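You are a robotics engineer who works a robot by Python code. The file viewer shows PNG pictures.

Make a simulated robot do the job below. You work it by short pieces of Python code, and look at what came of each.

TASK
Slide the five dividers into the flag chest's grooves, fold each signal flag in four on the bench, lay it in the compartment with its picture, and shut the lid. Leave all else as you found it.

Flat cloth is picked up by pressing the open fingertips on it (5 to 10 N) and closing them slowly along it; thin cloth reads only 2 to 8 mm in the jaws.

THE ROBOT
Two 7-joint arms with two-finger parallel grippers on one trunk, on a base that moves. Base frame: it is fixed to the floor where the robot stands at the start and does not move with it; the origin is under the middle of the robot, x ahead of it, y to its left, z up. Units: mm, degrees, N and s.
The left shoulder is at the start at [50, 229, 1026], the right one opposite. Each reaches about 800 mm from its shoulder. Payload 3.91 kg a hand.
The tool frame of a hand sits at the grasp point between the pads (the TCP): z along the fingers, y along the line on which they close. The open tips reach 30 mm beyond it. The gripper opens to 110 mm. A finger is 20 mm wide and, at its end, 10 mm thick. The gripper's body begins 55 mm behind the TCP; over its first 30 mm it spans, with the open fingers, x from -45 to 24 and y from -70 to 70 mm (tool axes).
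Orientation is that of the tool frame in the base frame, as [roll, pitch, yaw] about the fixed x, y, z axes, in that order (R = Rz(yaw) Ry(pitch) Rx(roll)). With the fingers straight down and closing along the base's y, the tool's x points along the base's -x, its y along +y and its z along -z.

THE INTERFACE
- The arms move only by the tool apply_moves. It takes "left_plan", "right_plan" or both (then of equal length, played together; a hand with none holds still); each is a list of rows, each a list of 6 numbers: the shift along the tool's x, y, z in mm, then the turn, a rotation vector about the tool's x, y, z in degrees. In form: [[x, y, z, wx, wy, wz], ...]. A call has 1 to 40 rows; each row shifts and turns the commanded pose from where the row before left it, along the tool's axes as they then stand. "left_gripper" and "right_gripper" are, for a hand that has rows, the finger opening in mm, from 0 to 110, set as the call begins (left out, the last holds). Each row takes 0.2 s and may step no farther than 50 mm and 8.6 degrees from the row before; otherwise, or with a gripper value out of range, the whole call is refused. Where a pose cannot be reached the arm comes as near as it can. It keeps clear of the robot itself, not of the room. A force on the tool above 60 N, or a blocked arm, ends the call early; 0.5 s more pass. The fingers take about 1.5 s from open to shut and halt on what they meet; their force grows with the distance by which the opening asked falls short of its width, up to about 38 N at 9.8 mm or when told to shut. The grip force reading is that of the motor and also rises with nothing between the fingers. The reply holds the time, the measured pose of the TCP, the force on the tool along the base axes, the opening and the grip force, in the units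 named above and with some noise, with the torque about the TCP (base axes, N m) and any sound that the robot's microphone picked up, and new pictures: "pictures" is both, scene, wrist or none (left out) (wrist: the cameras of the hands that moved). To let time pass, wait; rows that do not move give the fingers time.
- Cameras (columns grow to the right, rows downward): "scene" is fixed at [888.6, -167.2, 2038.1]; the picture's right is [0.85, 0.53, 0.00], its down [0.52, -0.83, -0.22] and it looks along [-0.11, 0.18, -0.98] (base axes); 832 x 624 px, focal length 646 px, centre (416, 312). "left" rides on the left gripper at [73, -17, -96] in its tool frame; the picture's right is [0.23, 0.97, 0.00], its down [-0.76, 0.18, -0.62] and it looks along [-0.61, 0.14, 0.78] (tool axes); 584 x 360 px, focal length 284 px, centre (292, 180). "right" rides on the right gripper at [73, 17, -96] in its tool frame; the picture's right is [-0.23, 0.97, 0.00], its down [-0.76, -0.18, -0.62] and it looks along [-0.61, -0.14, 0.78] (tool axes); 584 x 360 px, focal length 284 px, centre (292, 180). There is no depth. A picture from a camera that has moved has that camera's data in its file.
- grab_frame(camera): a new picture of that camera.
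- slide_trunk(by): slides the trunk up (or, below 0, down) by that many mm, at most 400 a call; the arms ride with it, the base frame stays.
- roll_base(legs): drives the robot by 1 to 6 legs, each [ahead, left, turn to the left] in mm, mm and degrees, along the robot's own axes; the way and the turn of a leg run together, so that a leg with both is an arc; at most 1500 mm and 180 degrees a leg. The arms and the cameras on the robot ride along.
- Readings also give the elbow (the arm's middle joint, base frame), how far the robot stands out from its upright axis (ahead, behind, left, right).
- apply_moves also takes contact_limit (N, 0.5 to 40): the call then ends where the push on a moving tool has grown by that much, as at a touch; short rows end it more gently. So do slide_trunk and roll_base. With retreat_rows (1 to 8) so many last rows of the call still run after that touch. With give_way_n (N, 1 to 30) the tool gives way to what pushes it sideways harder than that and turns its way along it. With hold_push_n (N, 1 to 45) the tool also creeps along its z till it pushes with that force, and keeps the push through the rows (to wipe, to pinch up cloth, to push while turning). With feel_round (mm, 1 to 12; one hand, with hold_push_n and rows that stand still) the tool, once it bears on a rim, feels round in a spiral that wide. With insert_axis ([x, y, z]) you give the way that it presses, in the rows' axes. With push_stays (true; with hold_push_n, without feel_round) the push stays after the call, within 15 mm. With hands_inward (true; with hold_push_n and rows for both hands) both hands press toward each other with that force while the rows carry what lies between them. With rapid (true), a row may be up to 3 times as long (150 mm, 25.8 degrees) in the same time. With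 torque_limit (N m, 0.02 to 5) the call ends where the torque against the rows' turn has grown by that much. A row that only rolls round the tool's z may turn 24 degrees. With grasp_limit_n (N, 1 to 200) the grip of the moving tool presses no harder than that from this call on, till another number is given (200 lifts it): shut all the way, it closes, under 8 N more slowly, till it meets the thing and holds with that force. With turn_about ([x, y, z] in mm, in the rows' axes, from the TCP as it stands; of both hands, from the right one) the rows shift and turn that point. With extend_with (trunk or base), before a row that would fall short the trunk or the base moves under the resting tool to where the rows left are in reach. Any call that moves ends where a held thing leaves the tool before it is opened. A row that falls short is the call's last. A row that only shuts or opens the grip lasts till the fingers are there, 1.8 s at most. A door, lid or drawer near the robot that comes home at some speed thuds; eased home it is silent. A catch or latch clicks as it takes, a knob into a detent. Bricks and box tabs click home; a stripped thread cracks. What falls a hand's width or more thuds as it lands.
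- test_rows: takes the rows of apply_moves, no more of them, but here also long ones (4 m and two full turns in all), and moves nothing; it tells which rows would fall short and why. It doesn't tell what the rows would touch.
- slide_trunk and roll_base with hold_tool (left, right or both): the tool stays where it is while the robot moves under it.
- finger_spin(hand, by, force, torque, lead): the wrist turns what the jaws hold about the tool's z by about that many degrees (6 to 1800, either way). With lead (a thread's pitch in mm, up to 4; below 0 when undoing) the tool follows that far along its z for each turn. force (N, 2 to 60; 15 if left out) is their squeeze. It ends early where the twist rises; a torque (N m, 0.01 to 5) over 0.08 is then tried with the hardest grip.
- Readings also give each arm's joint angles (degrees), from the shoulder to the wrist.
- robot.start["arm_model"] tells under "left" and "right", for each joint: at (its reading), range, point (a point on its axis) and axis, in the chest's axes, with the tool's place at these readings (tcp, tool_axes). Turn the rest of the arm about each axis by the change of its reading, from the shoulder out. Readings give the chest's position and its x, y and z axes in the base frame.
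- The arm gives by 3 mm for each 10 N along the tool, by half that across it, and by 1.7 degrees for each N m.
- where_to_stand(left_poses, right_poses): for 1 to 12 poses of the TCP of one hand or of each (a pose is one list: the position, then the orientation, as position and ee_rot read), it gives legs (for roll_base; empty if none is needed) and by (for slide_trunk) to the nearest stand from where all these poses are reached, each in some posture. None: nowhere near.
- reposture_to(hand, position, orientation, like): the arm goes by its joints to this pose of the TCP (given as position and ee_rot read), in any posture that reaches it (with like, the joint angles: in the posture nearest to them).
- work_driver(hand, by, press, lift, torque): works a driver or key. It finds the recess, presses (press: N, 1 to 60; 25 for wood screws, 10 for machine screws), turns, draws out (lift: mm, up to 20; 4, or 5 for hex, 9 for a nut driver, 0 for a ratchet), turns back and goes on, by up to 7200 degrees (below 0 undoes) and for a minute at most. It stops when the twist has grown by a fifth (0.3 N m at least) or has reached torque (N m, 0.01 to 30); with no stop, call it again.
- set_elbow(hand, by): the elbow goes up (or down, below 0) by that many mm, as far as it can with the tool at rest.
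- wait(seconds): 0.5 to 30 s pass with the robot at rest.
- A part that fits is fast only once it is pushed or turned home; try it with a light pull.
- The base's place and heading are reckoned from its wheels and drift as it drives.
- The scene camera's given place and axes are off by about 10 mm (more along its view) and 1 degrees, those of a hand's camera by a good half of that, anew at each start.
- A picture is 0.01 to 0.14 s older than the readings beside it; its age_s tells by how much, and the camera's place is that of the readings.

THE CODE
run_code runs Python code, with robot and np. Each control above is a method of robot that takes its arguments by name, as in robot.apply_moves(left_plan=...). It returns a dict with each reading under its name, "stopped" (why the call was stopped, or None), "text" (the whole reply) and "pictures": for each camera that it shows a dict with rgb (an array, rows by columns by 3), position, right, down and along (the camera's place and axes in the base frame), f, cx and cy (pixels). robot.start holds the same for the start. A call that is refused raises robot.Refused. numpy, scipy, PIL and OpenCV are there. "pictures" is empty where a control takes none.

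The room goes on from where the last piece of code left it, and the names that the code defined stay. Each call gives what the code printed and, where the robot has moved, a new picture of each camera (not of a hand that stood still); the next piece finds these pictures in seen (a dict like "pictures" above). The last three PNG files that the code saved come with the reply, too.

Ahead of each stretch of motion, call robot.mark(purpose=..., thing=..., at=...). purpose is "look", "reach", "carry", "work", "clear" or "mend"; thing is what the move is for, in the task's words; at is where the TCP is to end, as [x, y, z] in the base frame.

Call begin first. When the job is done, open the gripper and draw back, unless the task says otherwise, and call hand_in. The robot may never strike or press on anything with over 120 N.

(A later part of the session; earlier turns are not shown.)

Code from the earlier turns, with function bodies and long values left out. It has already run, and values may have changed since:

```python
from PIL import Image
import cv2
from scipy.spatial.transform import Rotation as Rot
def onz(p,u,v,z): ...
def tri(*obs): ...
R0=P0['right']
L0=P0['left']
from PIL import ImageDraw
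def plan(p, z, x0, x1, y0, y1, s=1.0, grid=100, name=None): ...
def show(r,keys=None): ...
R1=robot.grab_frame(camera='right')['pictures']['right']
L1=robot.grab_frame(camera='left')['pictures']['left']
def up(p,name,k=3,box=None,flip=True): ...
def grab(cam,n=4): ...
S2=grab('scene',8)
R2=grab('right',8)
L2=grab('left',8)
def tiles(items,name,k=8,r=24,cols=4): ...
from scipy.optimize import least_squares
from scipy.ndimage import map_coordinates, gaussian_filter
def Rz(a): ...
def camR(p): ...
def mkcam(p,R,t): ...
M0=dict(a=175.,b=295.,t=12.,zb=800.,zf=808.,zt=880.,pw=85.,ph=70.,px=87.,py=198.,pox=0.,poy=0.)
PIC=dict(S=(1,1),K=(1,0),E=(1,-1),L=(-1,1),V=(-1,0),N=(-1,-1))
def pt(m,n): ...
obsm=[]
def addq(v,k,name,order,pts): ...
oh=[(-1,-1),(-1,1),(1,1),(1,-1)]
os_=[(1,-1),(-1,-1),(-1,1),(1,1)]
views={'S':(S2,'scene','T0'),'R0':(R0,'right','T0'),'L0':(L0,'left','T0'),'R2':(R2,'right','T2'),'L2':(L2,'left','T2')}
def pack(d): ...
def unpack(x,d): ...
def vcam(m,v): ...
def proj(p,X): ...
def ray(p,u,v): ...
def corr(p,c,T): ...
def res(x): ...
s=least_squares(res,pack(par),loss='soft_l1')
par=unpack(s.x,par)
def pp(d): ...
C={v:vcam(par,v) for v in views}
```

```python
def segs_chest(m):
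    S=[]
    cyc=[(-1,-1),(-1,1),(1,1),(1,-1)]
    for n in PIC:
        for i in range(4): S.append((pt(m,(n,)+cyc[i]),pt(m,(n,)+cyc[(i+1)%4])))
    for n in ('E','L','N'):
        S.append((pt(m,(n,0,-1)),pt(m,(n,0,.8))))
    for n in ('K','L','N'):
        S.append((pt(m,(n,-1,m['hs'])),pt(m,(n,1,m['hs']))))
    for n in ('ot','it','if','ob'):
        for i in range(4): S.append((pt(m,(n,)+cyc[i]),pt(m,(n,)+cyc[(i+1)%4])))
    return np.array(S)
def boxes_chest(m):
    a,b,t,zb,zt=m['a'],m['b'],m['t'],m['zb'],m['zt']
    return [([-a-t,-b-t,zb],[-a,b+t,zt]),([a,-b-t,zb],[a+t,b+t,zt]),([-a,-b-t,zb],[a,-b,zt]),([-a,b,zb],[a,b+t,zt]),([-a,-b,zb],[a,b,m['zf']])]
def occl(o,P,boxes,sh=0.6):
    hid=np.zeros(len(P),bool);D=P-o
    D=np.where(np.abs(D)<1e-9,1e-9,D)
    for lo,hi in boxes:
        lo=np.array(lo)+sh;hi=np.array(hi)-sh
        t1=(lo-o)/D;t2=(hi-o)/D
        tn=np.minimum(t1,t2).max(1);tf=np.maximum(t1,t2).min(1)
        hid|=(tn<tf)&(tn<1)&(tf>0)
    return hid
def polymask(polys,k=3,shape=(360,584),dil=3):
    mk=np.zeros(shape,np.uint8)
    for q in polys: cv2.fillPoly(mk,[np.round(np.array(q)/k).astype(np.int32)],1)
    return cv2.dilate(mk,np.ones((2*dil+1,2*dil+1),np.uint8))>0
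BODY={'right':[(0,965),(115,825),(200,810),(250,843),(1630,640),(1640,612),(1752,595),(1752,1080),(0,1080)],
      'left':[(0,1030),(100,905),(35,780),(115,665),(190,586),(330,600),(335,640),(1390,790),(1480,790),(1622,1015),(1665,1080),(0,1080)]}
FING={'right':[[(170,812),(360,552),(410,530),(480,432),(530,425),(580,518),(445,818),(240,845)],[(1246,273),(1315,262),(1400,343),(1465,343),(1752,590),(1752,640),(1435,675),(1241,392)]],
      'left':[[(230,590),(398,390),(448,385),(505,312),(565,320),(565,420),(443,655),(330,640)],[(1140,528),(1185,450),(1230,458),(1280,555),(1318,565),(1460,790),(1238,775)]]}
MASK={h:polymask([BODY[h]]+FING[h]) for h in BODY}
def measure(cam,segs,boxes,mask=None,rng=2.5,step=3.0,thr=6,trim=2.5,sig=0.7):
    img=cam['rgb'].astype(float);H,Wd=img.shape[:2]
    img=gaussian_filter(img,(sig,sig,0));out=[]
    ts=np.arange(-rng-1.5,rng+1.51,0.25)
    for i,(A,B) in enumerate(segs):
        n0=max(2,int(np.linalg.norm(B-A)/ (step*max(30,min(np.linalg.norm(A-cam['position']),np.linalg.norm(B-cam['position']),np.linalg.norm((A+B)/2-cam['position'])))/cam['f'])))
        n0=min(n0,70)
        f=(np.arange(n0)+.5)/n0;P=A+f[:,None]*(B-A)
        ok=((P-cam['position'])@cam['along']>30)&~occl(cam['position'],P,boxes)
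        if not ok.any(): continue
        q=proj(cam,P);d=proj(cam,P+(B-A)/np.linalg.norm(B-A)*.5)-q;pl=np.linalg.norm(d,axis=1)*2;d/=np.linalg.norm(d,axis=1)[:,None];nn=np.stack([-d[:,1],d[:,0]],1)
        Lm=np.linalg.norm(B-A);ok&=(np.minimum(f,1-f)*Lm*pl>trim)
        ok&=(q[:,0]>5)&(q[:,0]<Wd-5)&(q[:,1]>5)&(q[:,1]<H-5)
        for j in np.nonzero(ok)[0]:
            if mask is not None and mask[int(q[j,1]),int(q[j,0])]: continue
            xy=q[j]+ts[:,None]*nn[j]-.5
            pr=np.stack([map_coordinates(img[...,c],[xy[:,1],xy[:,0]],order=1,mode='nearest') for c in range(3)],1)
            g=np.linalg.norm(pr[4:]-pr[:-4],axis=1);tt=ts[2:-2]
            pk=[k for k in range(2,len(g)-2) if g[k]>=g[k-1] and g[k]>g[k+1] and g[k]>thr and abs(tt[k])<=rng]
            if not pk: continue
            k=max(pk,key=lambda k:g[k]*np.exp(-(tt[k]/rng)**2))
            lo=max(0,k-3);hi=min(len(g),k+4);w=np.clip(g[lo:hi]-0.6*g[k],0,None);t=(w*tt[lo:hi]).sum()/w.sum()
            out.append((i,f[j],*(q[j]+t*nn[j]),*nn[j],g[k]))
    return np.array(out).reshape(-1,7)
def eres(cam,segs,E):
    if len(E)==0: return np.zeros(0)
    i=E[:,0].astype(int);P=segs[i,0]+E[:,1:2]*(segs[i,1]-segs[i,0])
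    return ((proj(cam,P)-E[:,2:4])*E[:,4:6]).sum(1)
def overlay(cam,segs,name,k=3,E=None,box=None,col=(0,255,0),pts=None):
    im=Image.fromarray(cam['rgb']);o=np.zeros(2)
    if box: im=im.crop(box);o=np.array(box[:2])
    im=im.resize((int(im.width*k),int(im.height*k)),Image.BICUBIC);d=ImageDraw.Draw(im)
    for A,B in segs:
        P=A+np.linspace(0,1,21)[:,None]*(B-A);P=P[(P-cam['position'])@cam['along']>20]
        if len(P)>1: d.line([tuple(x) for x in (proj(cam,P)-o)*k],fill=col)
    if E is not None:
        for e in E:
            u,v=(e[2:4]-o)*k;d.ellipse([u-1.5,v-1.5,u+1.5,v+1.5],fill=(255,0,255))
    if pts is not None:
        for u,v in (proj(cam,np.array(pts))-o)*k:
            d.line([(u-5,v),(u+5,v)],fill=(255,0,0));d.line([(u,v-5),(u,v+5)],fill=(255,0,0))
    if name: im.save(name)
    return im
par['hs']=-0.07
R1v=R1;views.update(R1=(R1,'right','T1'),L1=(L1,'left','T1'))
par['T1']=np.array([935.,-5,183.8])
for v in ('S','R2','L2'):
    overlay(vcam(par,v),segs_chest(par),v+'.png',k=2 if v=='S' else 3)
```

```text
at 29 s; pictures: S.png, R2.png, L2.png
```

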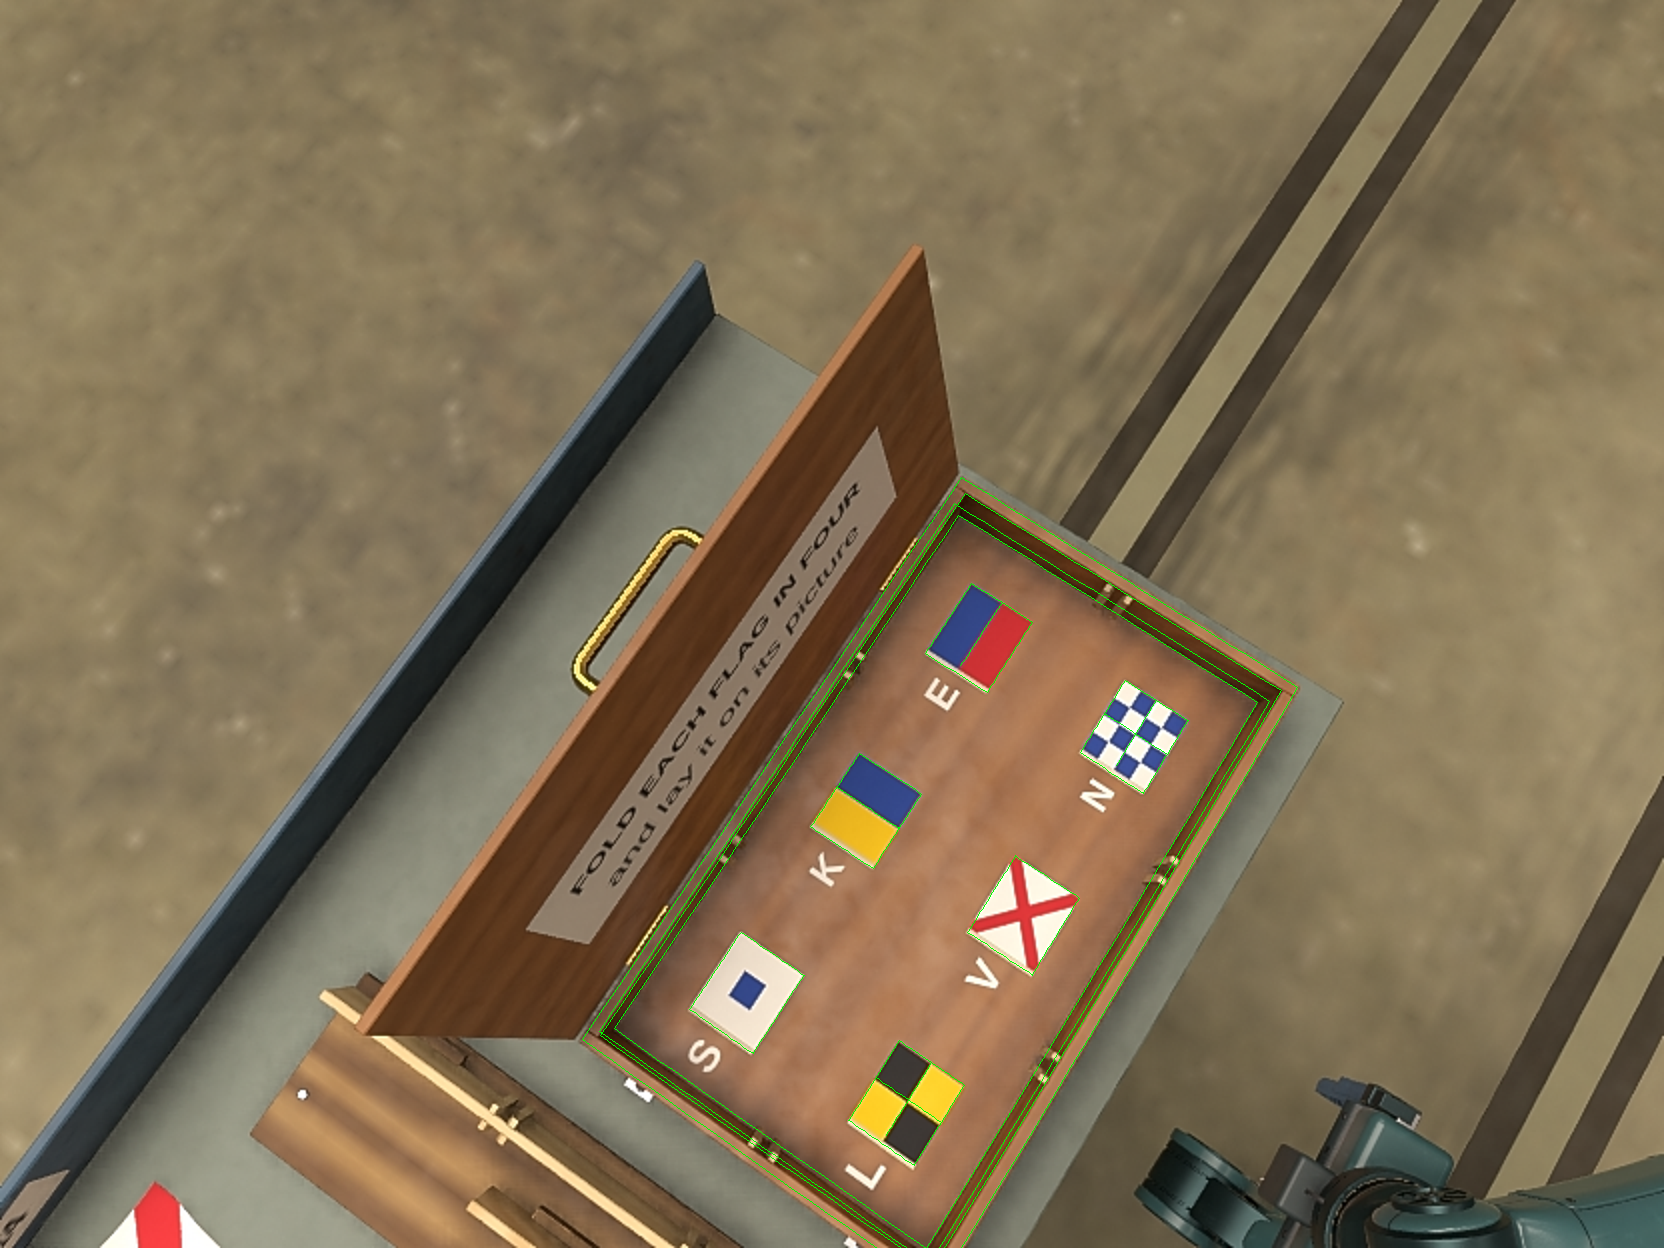

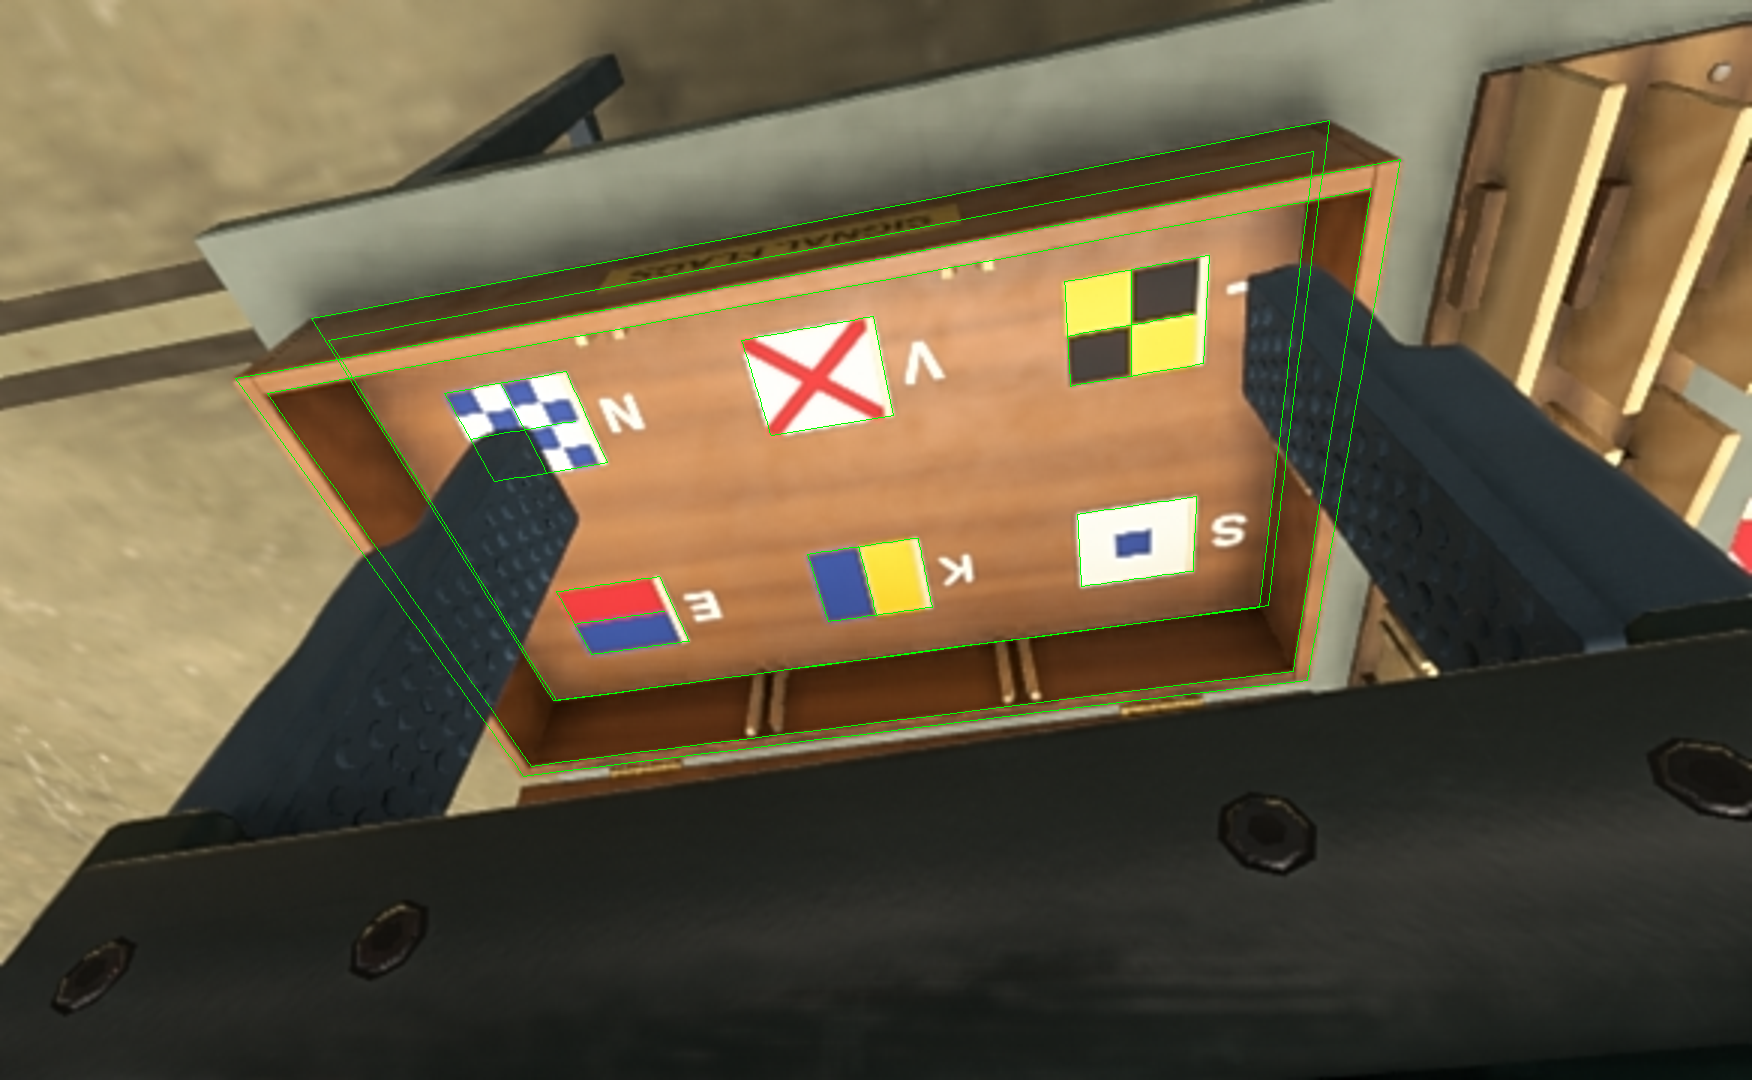

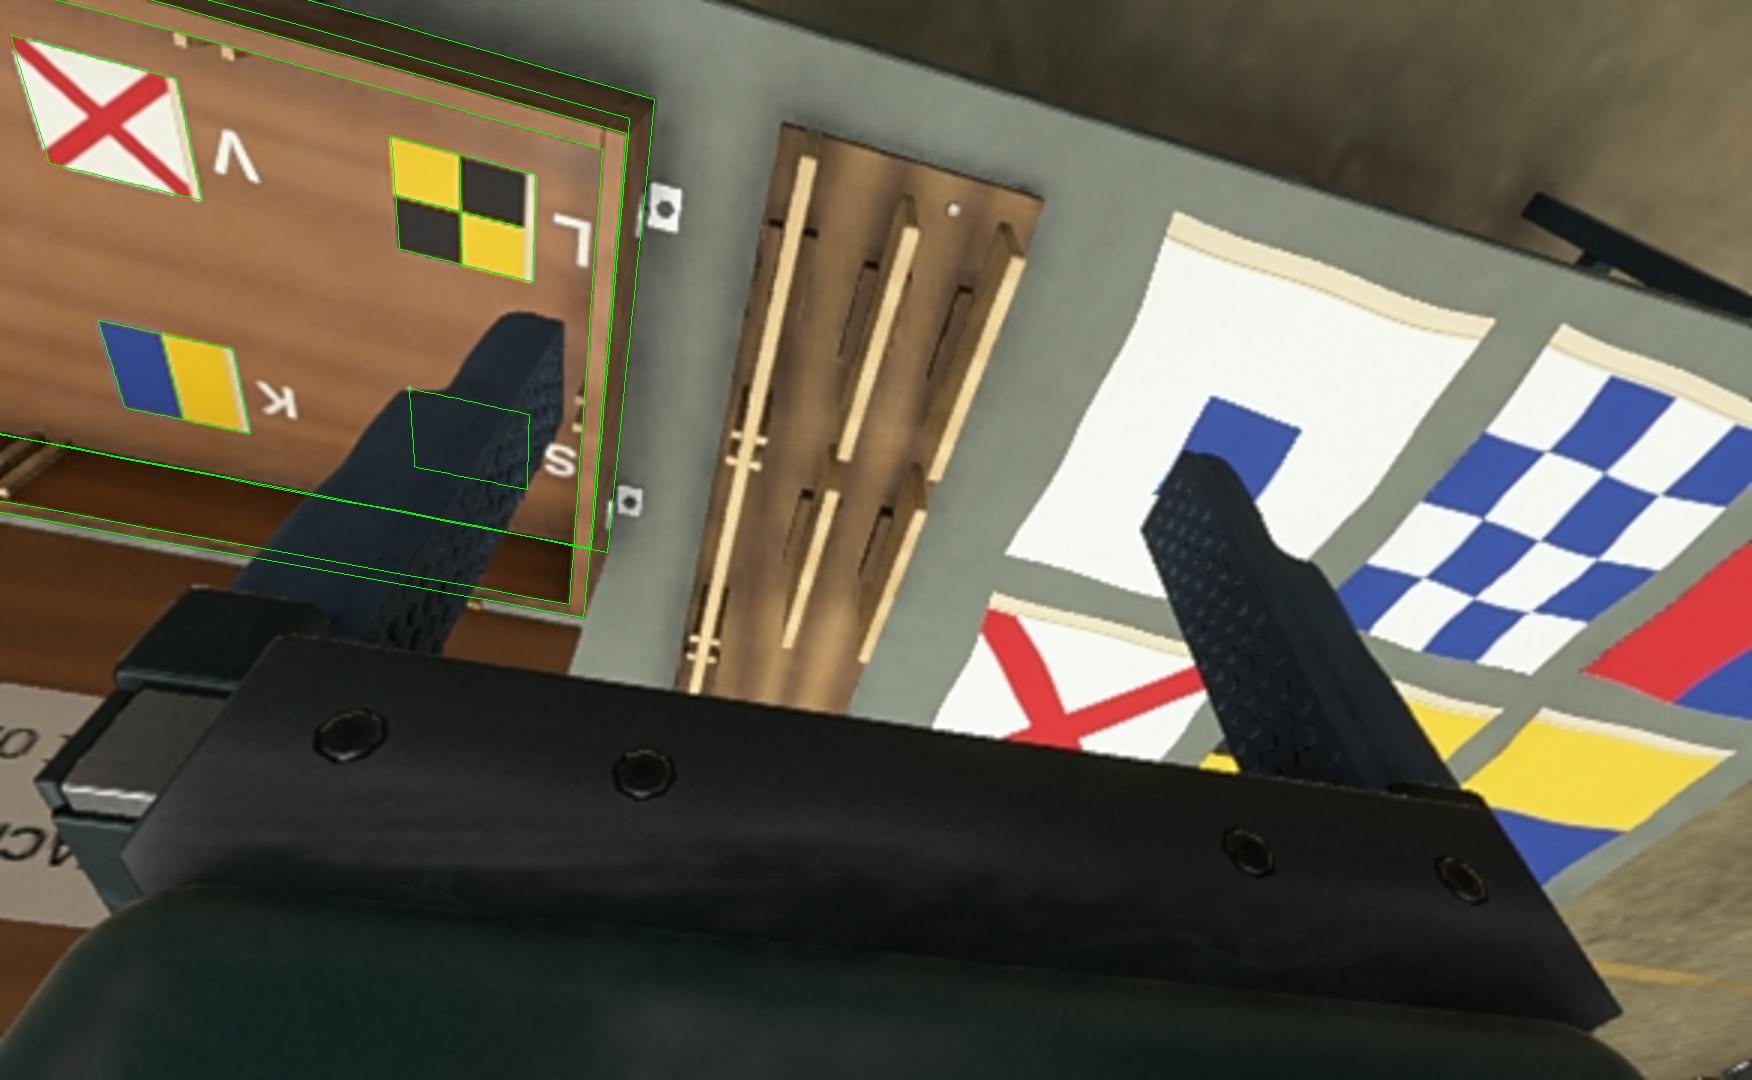

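```python
C={v:vcam(par,v) for v in views}
def t3(*o): return tri(*[(C[v],u/(2 if v=='S' else 3),w/(2 if v=='S' else 3)) for v,u,w in o])
print('long near',t3(('R2',1615,85),('L2',808,157)))
print('s1 near',t3(('R2',1742,107),('L2',911,227)),'far',t3(('R2',1632,412),('L2',844,460)))
print('s3 far',t3(('L2',788,647),('S',471,1207)))
print('s4 near',t3(('L2',920,511),('R2',1735,433)))
print('rack nr',t3(('R2',1481,76),('L2',781,126)))
print('rack fl',t3(('S',251,1133),('R0',355,476)),'fr',t3(('S',368,973),('R0',580,436)))
print('long rail',t3(('S',497,1127),('L2',704,649),('R0',632,700)))
for n,u,v in [('long near',808,157),('s1n',911,227),('s1f',844,460),('s2n',1017,258),('s2f',935,480),('s3n',833,491),('s3f',788,647),('s4n',920,511),('s4f',864,660),('railn',746,450),('railf',704,649)]:
    print(n,onz(C['L2'],u/3,v/3,865))
print('long far',onz(C['S'],161.3,497.5,865))
print('rack nl',onz(C['L2'],1042/3,202/3,802))
print('bench front',onz(C['R2'],196/3,240/3,796),onz(C['R2'],1330/3,3/3,796),onz(C['L2'],1750/3,318/3,796),onz(C['S'],1343/2,702/2,796),onz(C['S'],715/2,314/2,796))
```

```text
long near (array([-193.76,  402.22,  865.62]), [0.2, 0.2])
s1 near (array([-169.75,  469.06,  858.03]), [0.1, 0.1]) far (array([ -6.61, 469.94, 865.31]), [0.4, 0.4])
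s3 far (array([181.6 , 472.11, 870.37]), [2.6, 2.6])
s4 near (array([ 21.22, 534.29, 865.16]), [1.2, 1.2])
rack nr (array([-188.56,  383.05,  794.39]), [0.7, 0.7])
rack fl (array([395.2 , 558.47, 799.15]), [4.6, 4.6]) fr (array([393.97, 384.95, 799.57]), [1.4, 1.4])
long rail (array([202.17, 405.79, 868.9 ]), [3.7, 2.4, 1.3])
long near [-193.42  402.22  865.  ]
s1n [-171.83  468.06  865.  ]
s1f [ -5.9  469.97 865.  ]
s2n [-170.96  534.11  865.  ]
s2f [ -6.19 536.47 865.  ]
s3n [ 21.76 468.84 865.  ]
s3f [185.75 470.36 865.  ]
s4n [ 22.78 534.37 865.  ]
s4f [184.84 535.51 865.  ]
railn [  3.58 402.78 865.  ]
railf [205.75 403.42 865.  ]
long far [398.97 408.65 865.  ]
rack nl [-189.75  553.59  802.  ]
bench front [-239.7  -344.31  796.  ] [-239.32  299.42  796.  ] [-247.4  1077.81  796.  ] [-243.28 -345.84  796.  ] [ 502.91 -344.53  796.  ]
at 29 s; pictures: none, as the robot has not moved
```

```python
def rect(c,L,w,z):
    R=Rz(c[2]);q=[R@np.array([i*L/2,j*w/2,0])+np.array([c[0],c[1],z]) for i,j in [(-1,-1),(-1,1),(1,1),(1,-1)]]
    return [(q[i],q[(i+1)%4]) for i in range(4)]
def segs_rack(m,which=('d0','d1','d2','d3','d4')):
    S=[]
    for k in which: S+=rect(m[k],m['Ll'] if k=='d0' else m['Ls'],m['dw'],m['zd'])
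    S+=rect(m['rk'],m['rl'],m['rw'],m['zr'])
    S.append((np.array([m['bf'],m['br'],m['zb']]),np.array([m['bf']+m['bs']*1.6,1260,m['zb']])))
    S.append((np.array([m['bf'],m['br'],m['zb']]),np.array([500,m['br']-m['bs']*.74,m['zb']])))
    return np.array(S)
def boxes_rack(m,which=('d0','d1','d2','d3','d4')):
    B=[]
    for k in which:
        L=m['Ll'] if k=='d0' else m['Ls'];c=m[k]
        B.append(([c[0]-L/2,c[1]-m['dw']/2,m['zr']],[c[0]+L/2,c[1]+m['dw']/2,m['zd']-2]))
    return B
LIDB=[([190+i*8,-310,880+i*46],[206+i*8,310,880+(i+1)*46]) for i in range(8)]
par.update(d0=np.array([103.,403.5,0.2]),d1=np.array([-89.,469,0]),d2=np.array([-89.,535,0]),d3=np.array([104.,470,0]),d4=np.array([104.,535,0]),Ll=590.,Ls=165.,dw=9.,zd=866.,rk=np.array([103.,469,0]),rl=583.,rw=172.,zr=800.,bf=-240.,br=-344.,bs=0.)
def allsegs(m): return np.concatenate([segs_chest(m),segs_rack(m)])
use=['S','R2','L2','R0','L0']
def remeasure(rng):
    global EE
    EE={}
    for v in use:
        EE[v]=measure(vcam(par,v),allsegs(par),boxes_chest(par)+boxes_rack(par)+LIDB,MASK.get(views[v][1]),rng=rng,thr=9)
def res(x):
    m=unpack(x,par);sg=allsegs(m);r=[eres(vcam(m,v),sg,EE[v])/0.3 for v in use]
    r+=[3*m['scene']/[.7,.7,.7,7,7,12,1,3],3*m['right']/[.4,.4,.4,3.5,3.5,5,1,3],3*m['left']/[.4,.4,.4,3.5,3.5,5,1,3],(x-x0)/30]
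    return np.concatenate(r)
for rng in (3,2,1.5):
    remeasure(rng);x0=pack(par)
    s=least_squares(res,x0,loss='cauchy',max_nfev=25);par=unpack(s.x,par)
    print({v:(len(EE[v]),round(float(np.median(np.abs(eres(vcam(par,v),allsegs(par),EE[v])))),3)) for v in use})
pp(par)
overlay(vcam(par,'L2'),allsegs(par),'a.png',E=EE['L2'])
overlay(vcam(par,'S'),allsegs(par),'b.png',E=EE['S'],k=3,box=(100,220,700,624))
overlay(vcam(par,'R0'),allsegs(par),'c.png',E=EE['R0'])
```

```text
{'S': (1254, 0.203), 'R2': (979, 0.151), 'L2': (869, 0.127), 'R0': (209, 0.137), 'L0': (86, 0.245)}
{'S': (1275, 0.185), 'R2': (955, 0.156), 'L2': (862, 0.131), 'R0': (200, 0.134), 'L0': (87, 0.23)}
{'S': (1273, 0.187), 'R2': (956, 0.157), 'L2': (895, 0.118), 'R0': (202, 0.132), 'L0': (87, 0.249)}
{'a': 170.72, 'b': 296.97, 't': 11.33, 'zb': 806.49, 'zf': 820.09, 'zt': 890.64, 'pw': 85.14, 'ph': 70.7, 'px': 87.96, 'py': 201.19, 'pox': 0.31, 'poy': 0.13, 'scene': [0.56, -0.8, -0.18, -0.23, 1.45, 25.7, -3.71, -2.65], 'right': [0.59, 0.54, 0.03, 0.08, 3.95, -0.09, -1.21, -0.24], 'left': [-0.5, 1.33, 0.04, 0.29, -0.3, -24.74, -1.16, -0.03], 'T0': [940.35, -55.68, 181.39], 'T2': [958.45, 7.28, 185.7], 'hs': -0.07, 'T1': [935.0, -5.0, 183.8], 'd0': [89.91, 404.35, 0.12], 'd1': [-125.07, 469.64, 0.16], 'd2': [-87.72, 535.94, 0.18], 'd3': [116.0, 470.43, 0.27], 'd4': [18.6, 536.09, 0.12], 'Ll': 584.63, 'Ls': 161.19, 'dw': 9.26, 'zd': 882.15, 'rk': [103.32, 472.99, 0.1], 'rl': 585.01, 'rw': 177.75, 'zr': 810.31, 'bf': -241.19, 'br': -348.76, 'bs': -1.35}
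at 29 s; pictures: a.png, b.png, c.png
```

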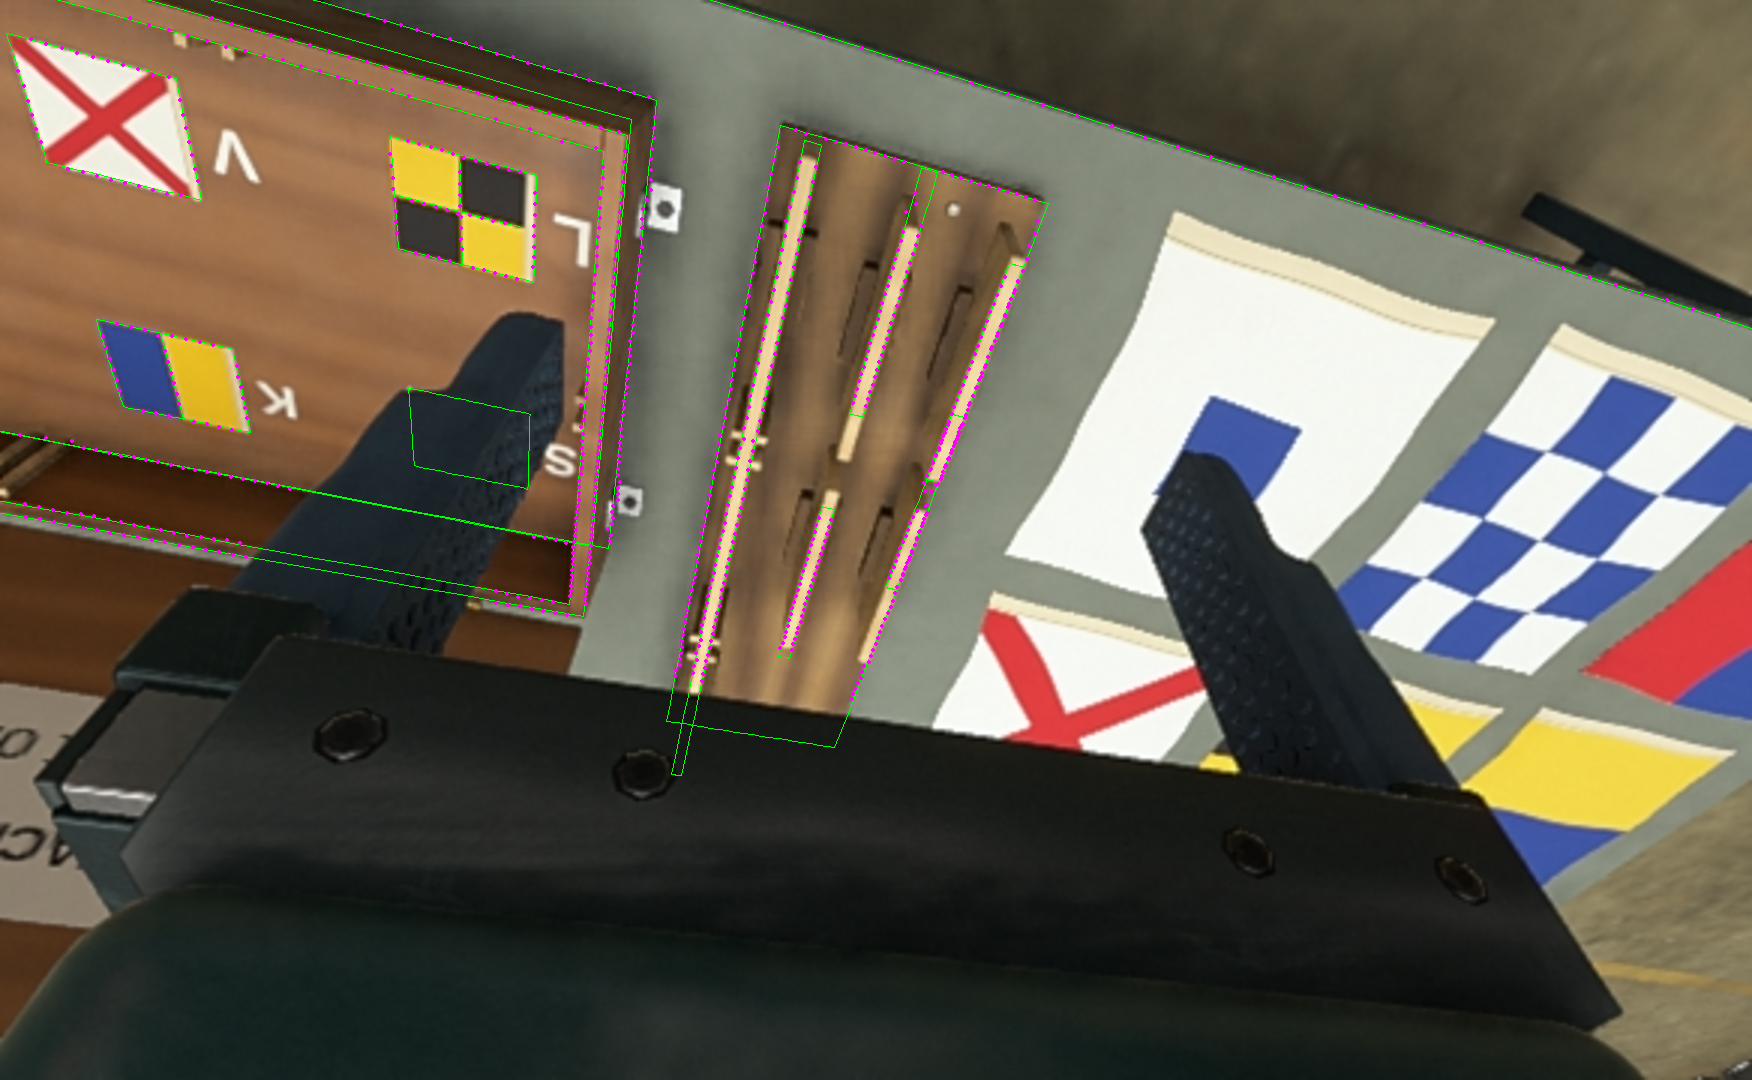

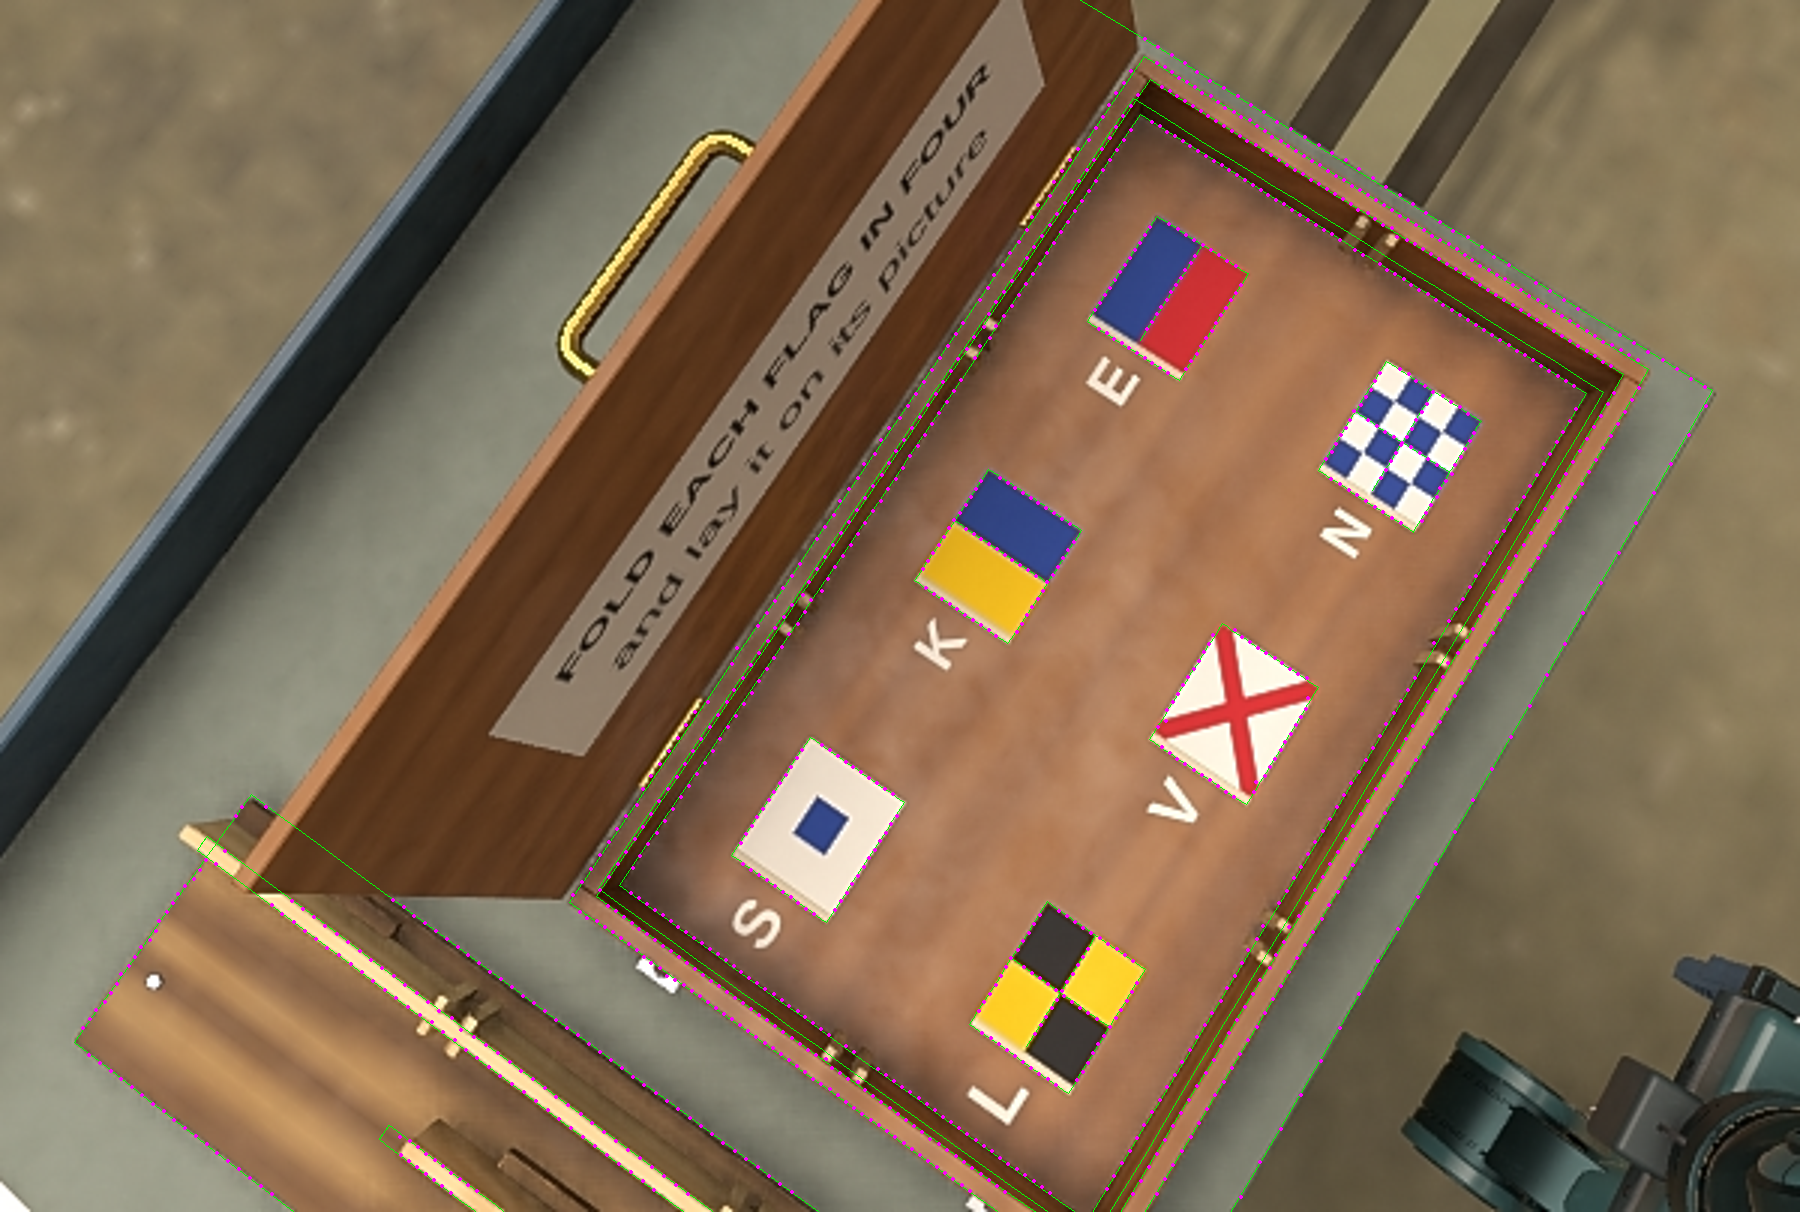

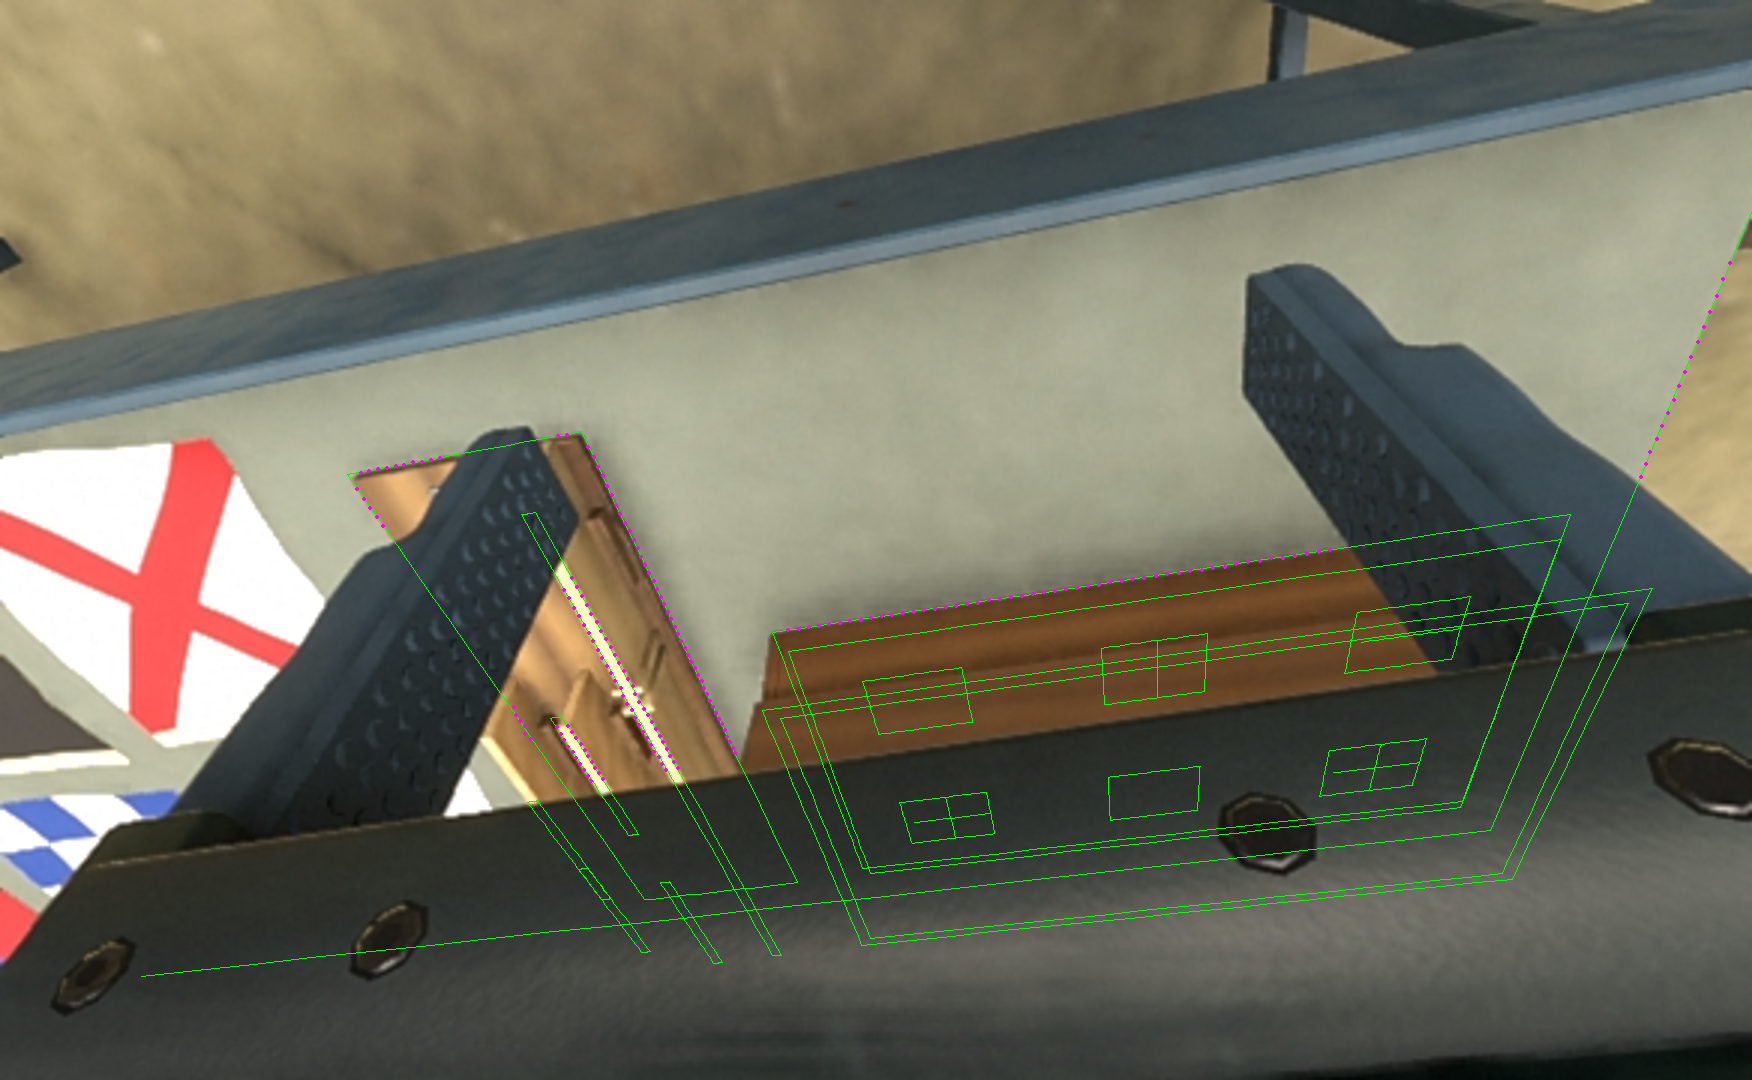

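```python
tiles([(R0,178,160),(R0,425,110),(L0,178,122),(L0,393,165),(R1,178,160),(R1,425,110),(L1,178,122),(L1,393,165)],'a.png',k=8,r=28)
tiles([(R2,178,160),(R2,425,110),(L2,178,122),(L2,393,165),(R2,160,255),(R2,490,205),(L2,135,205),(L2,420,245)],'b.png',k=8,r=28)
```

```text
at 29 s; pictures: a.png, b.png
```

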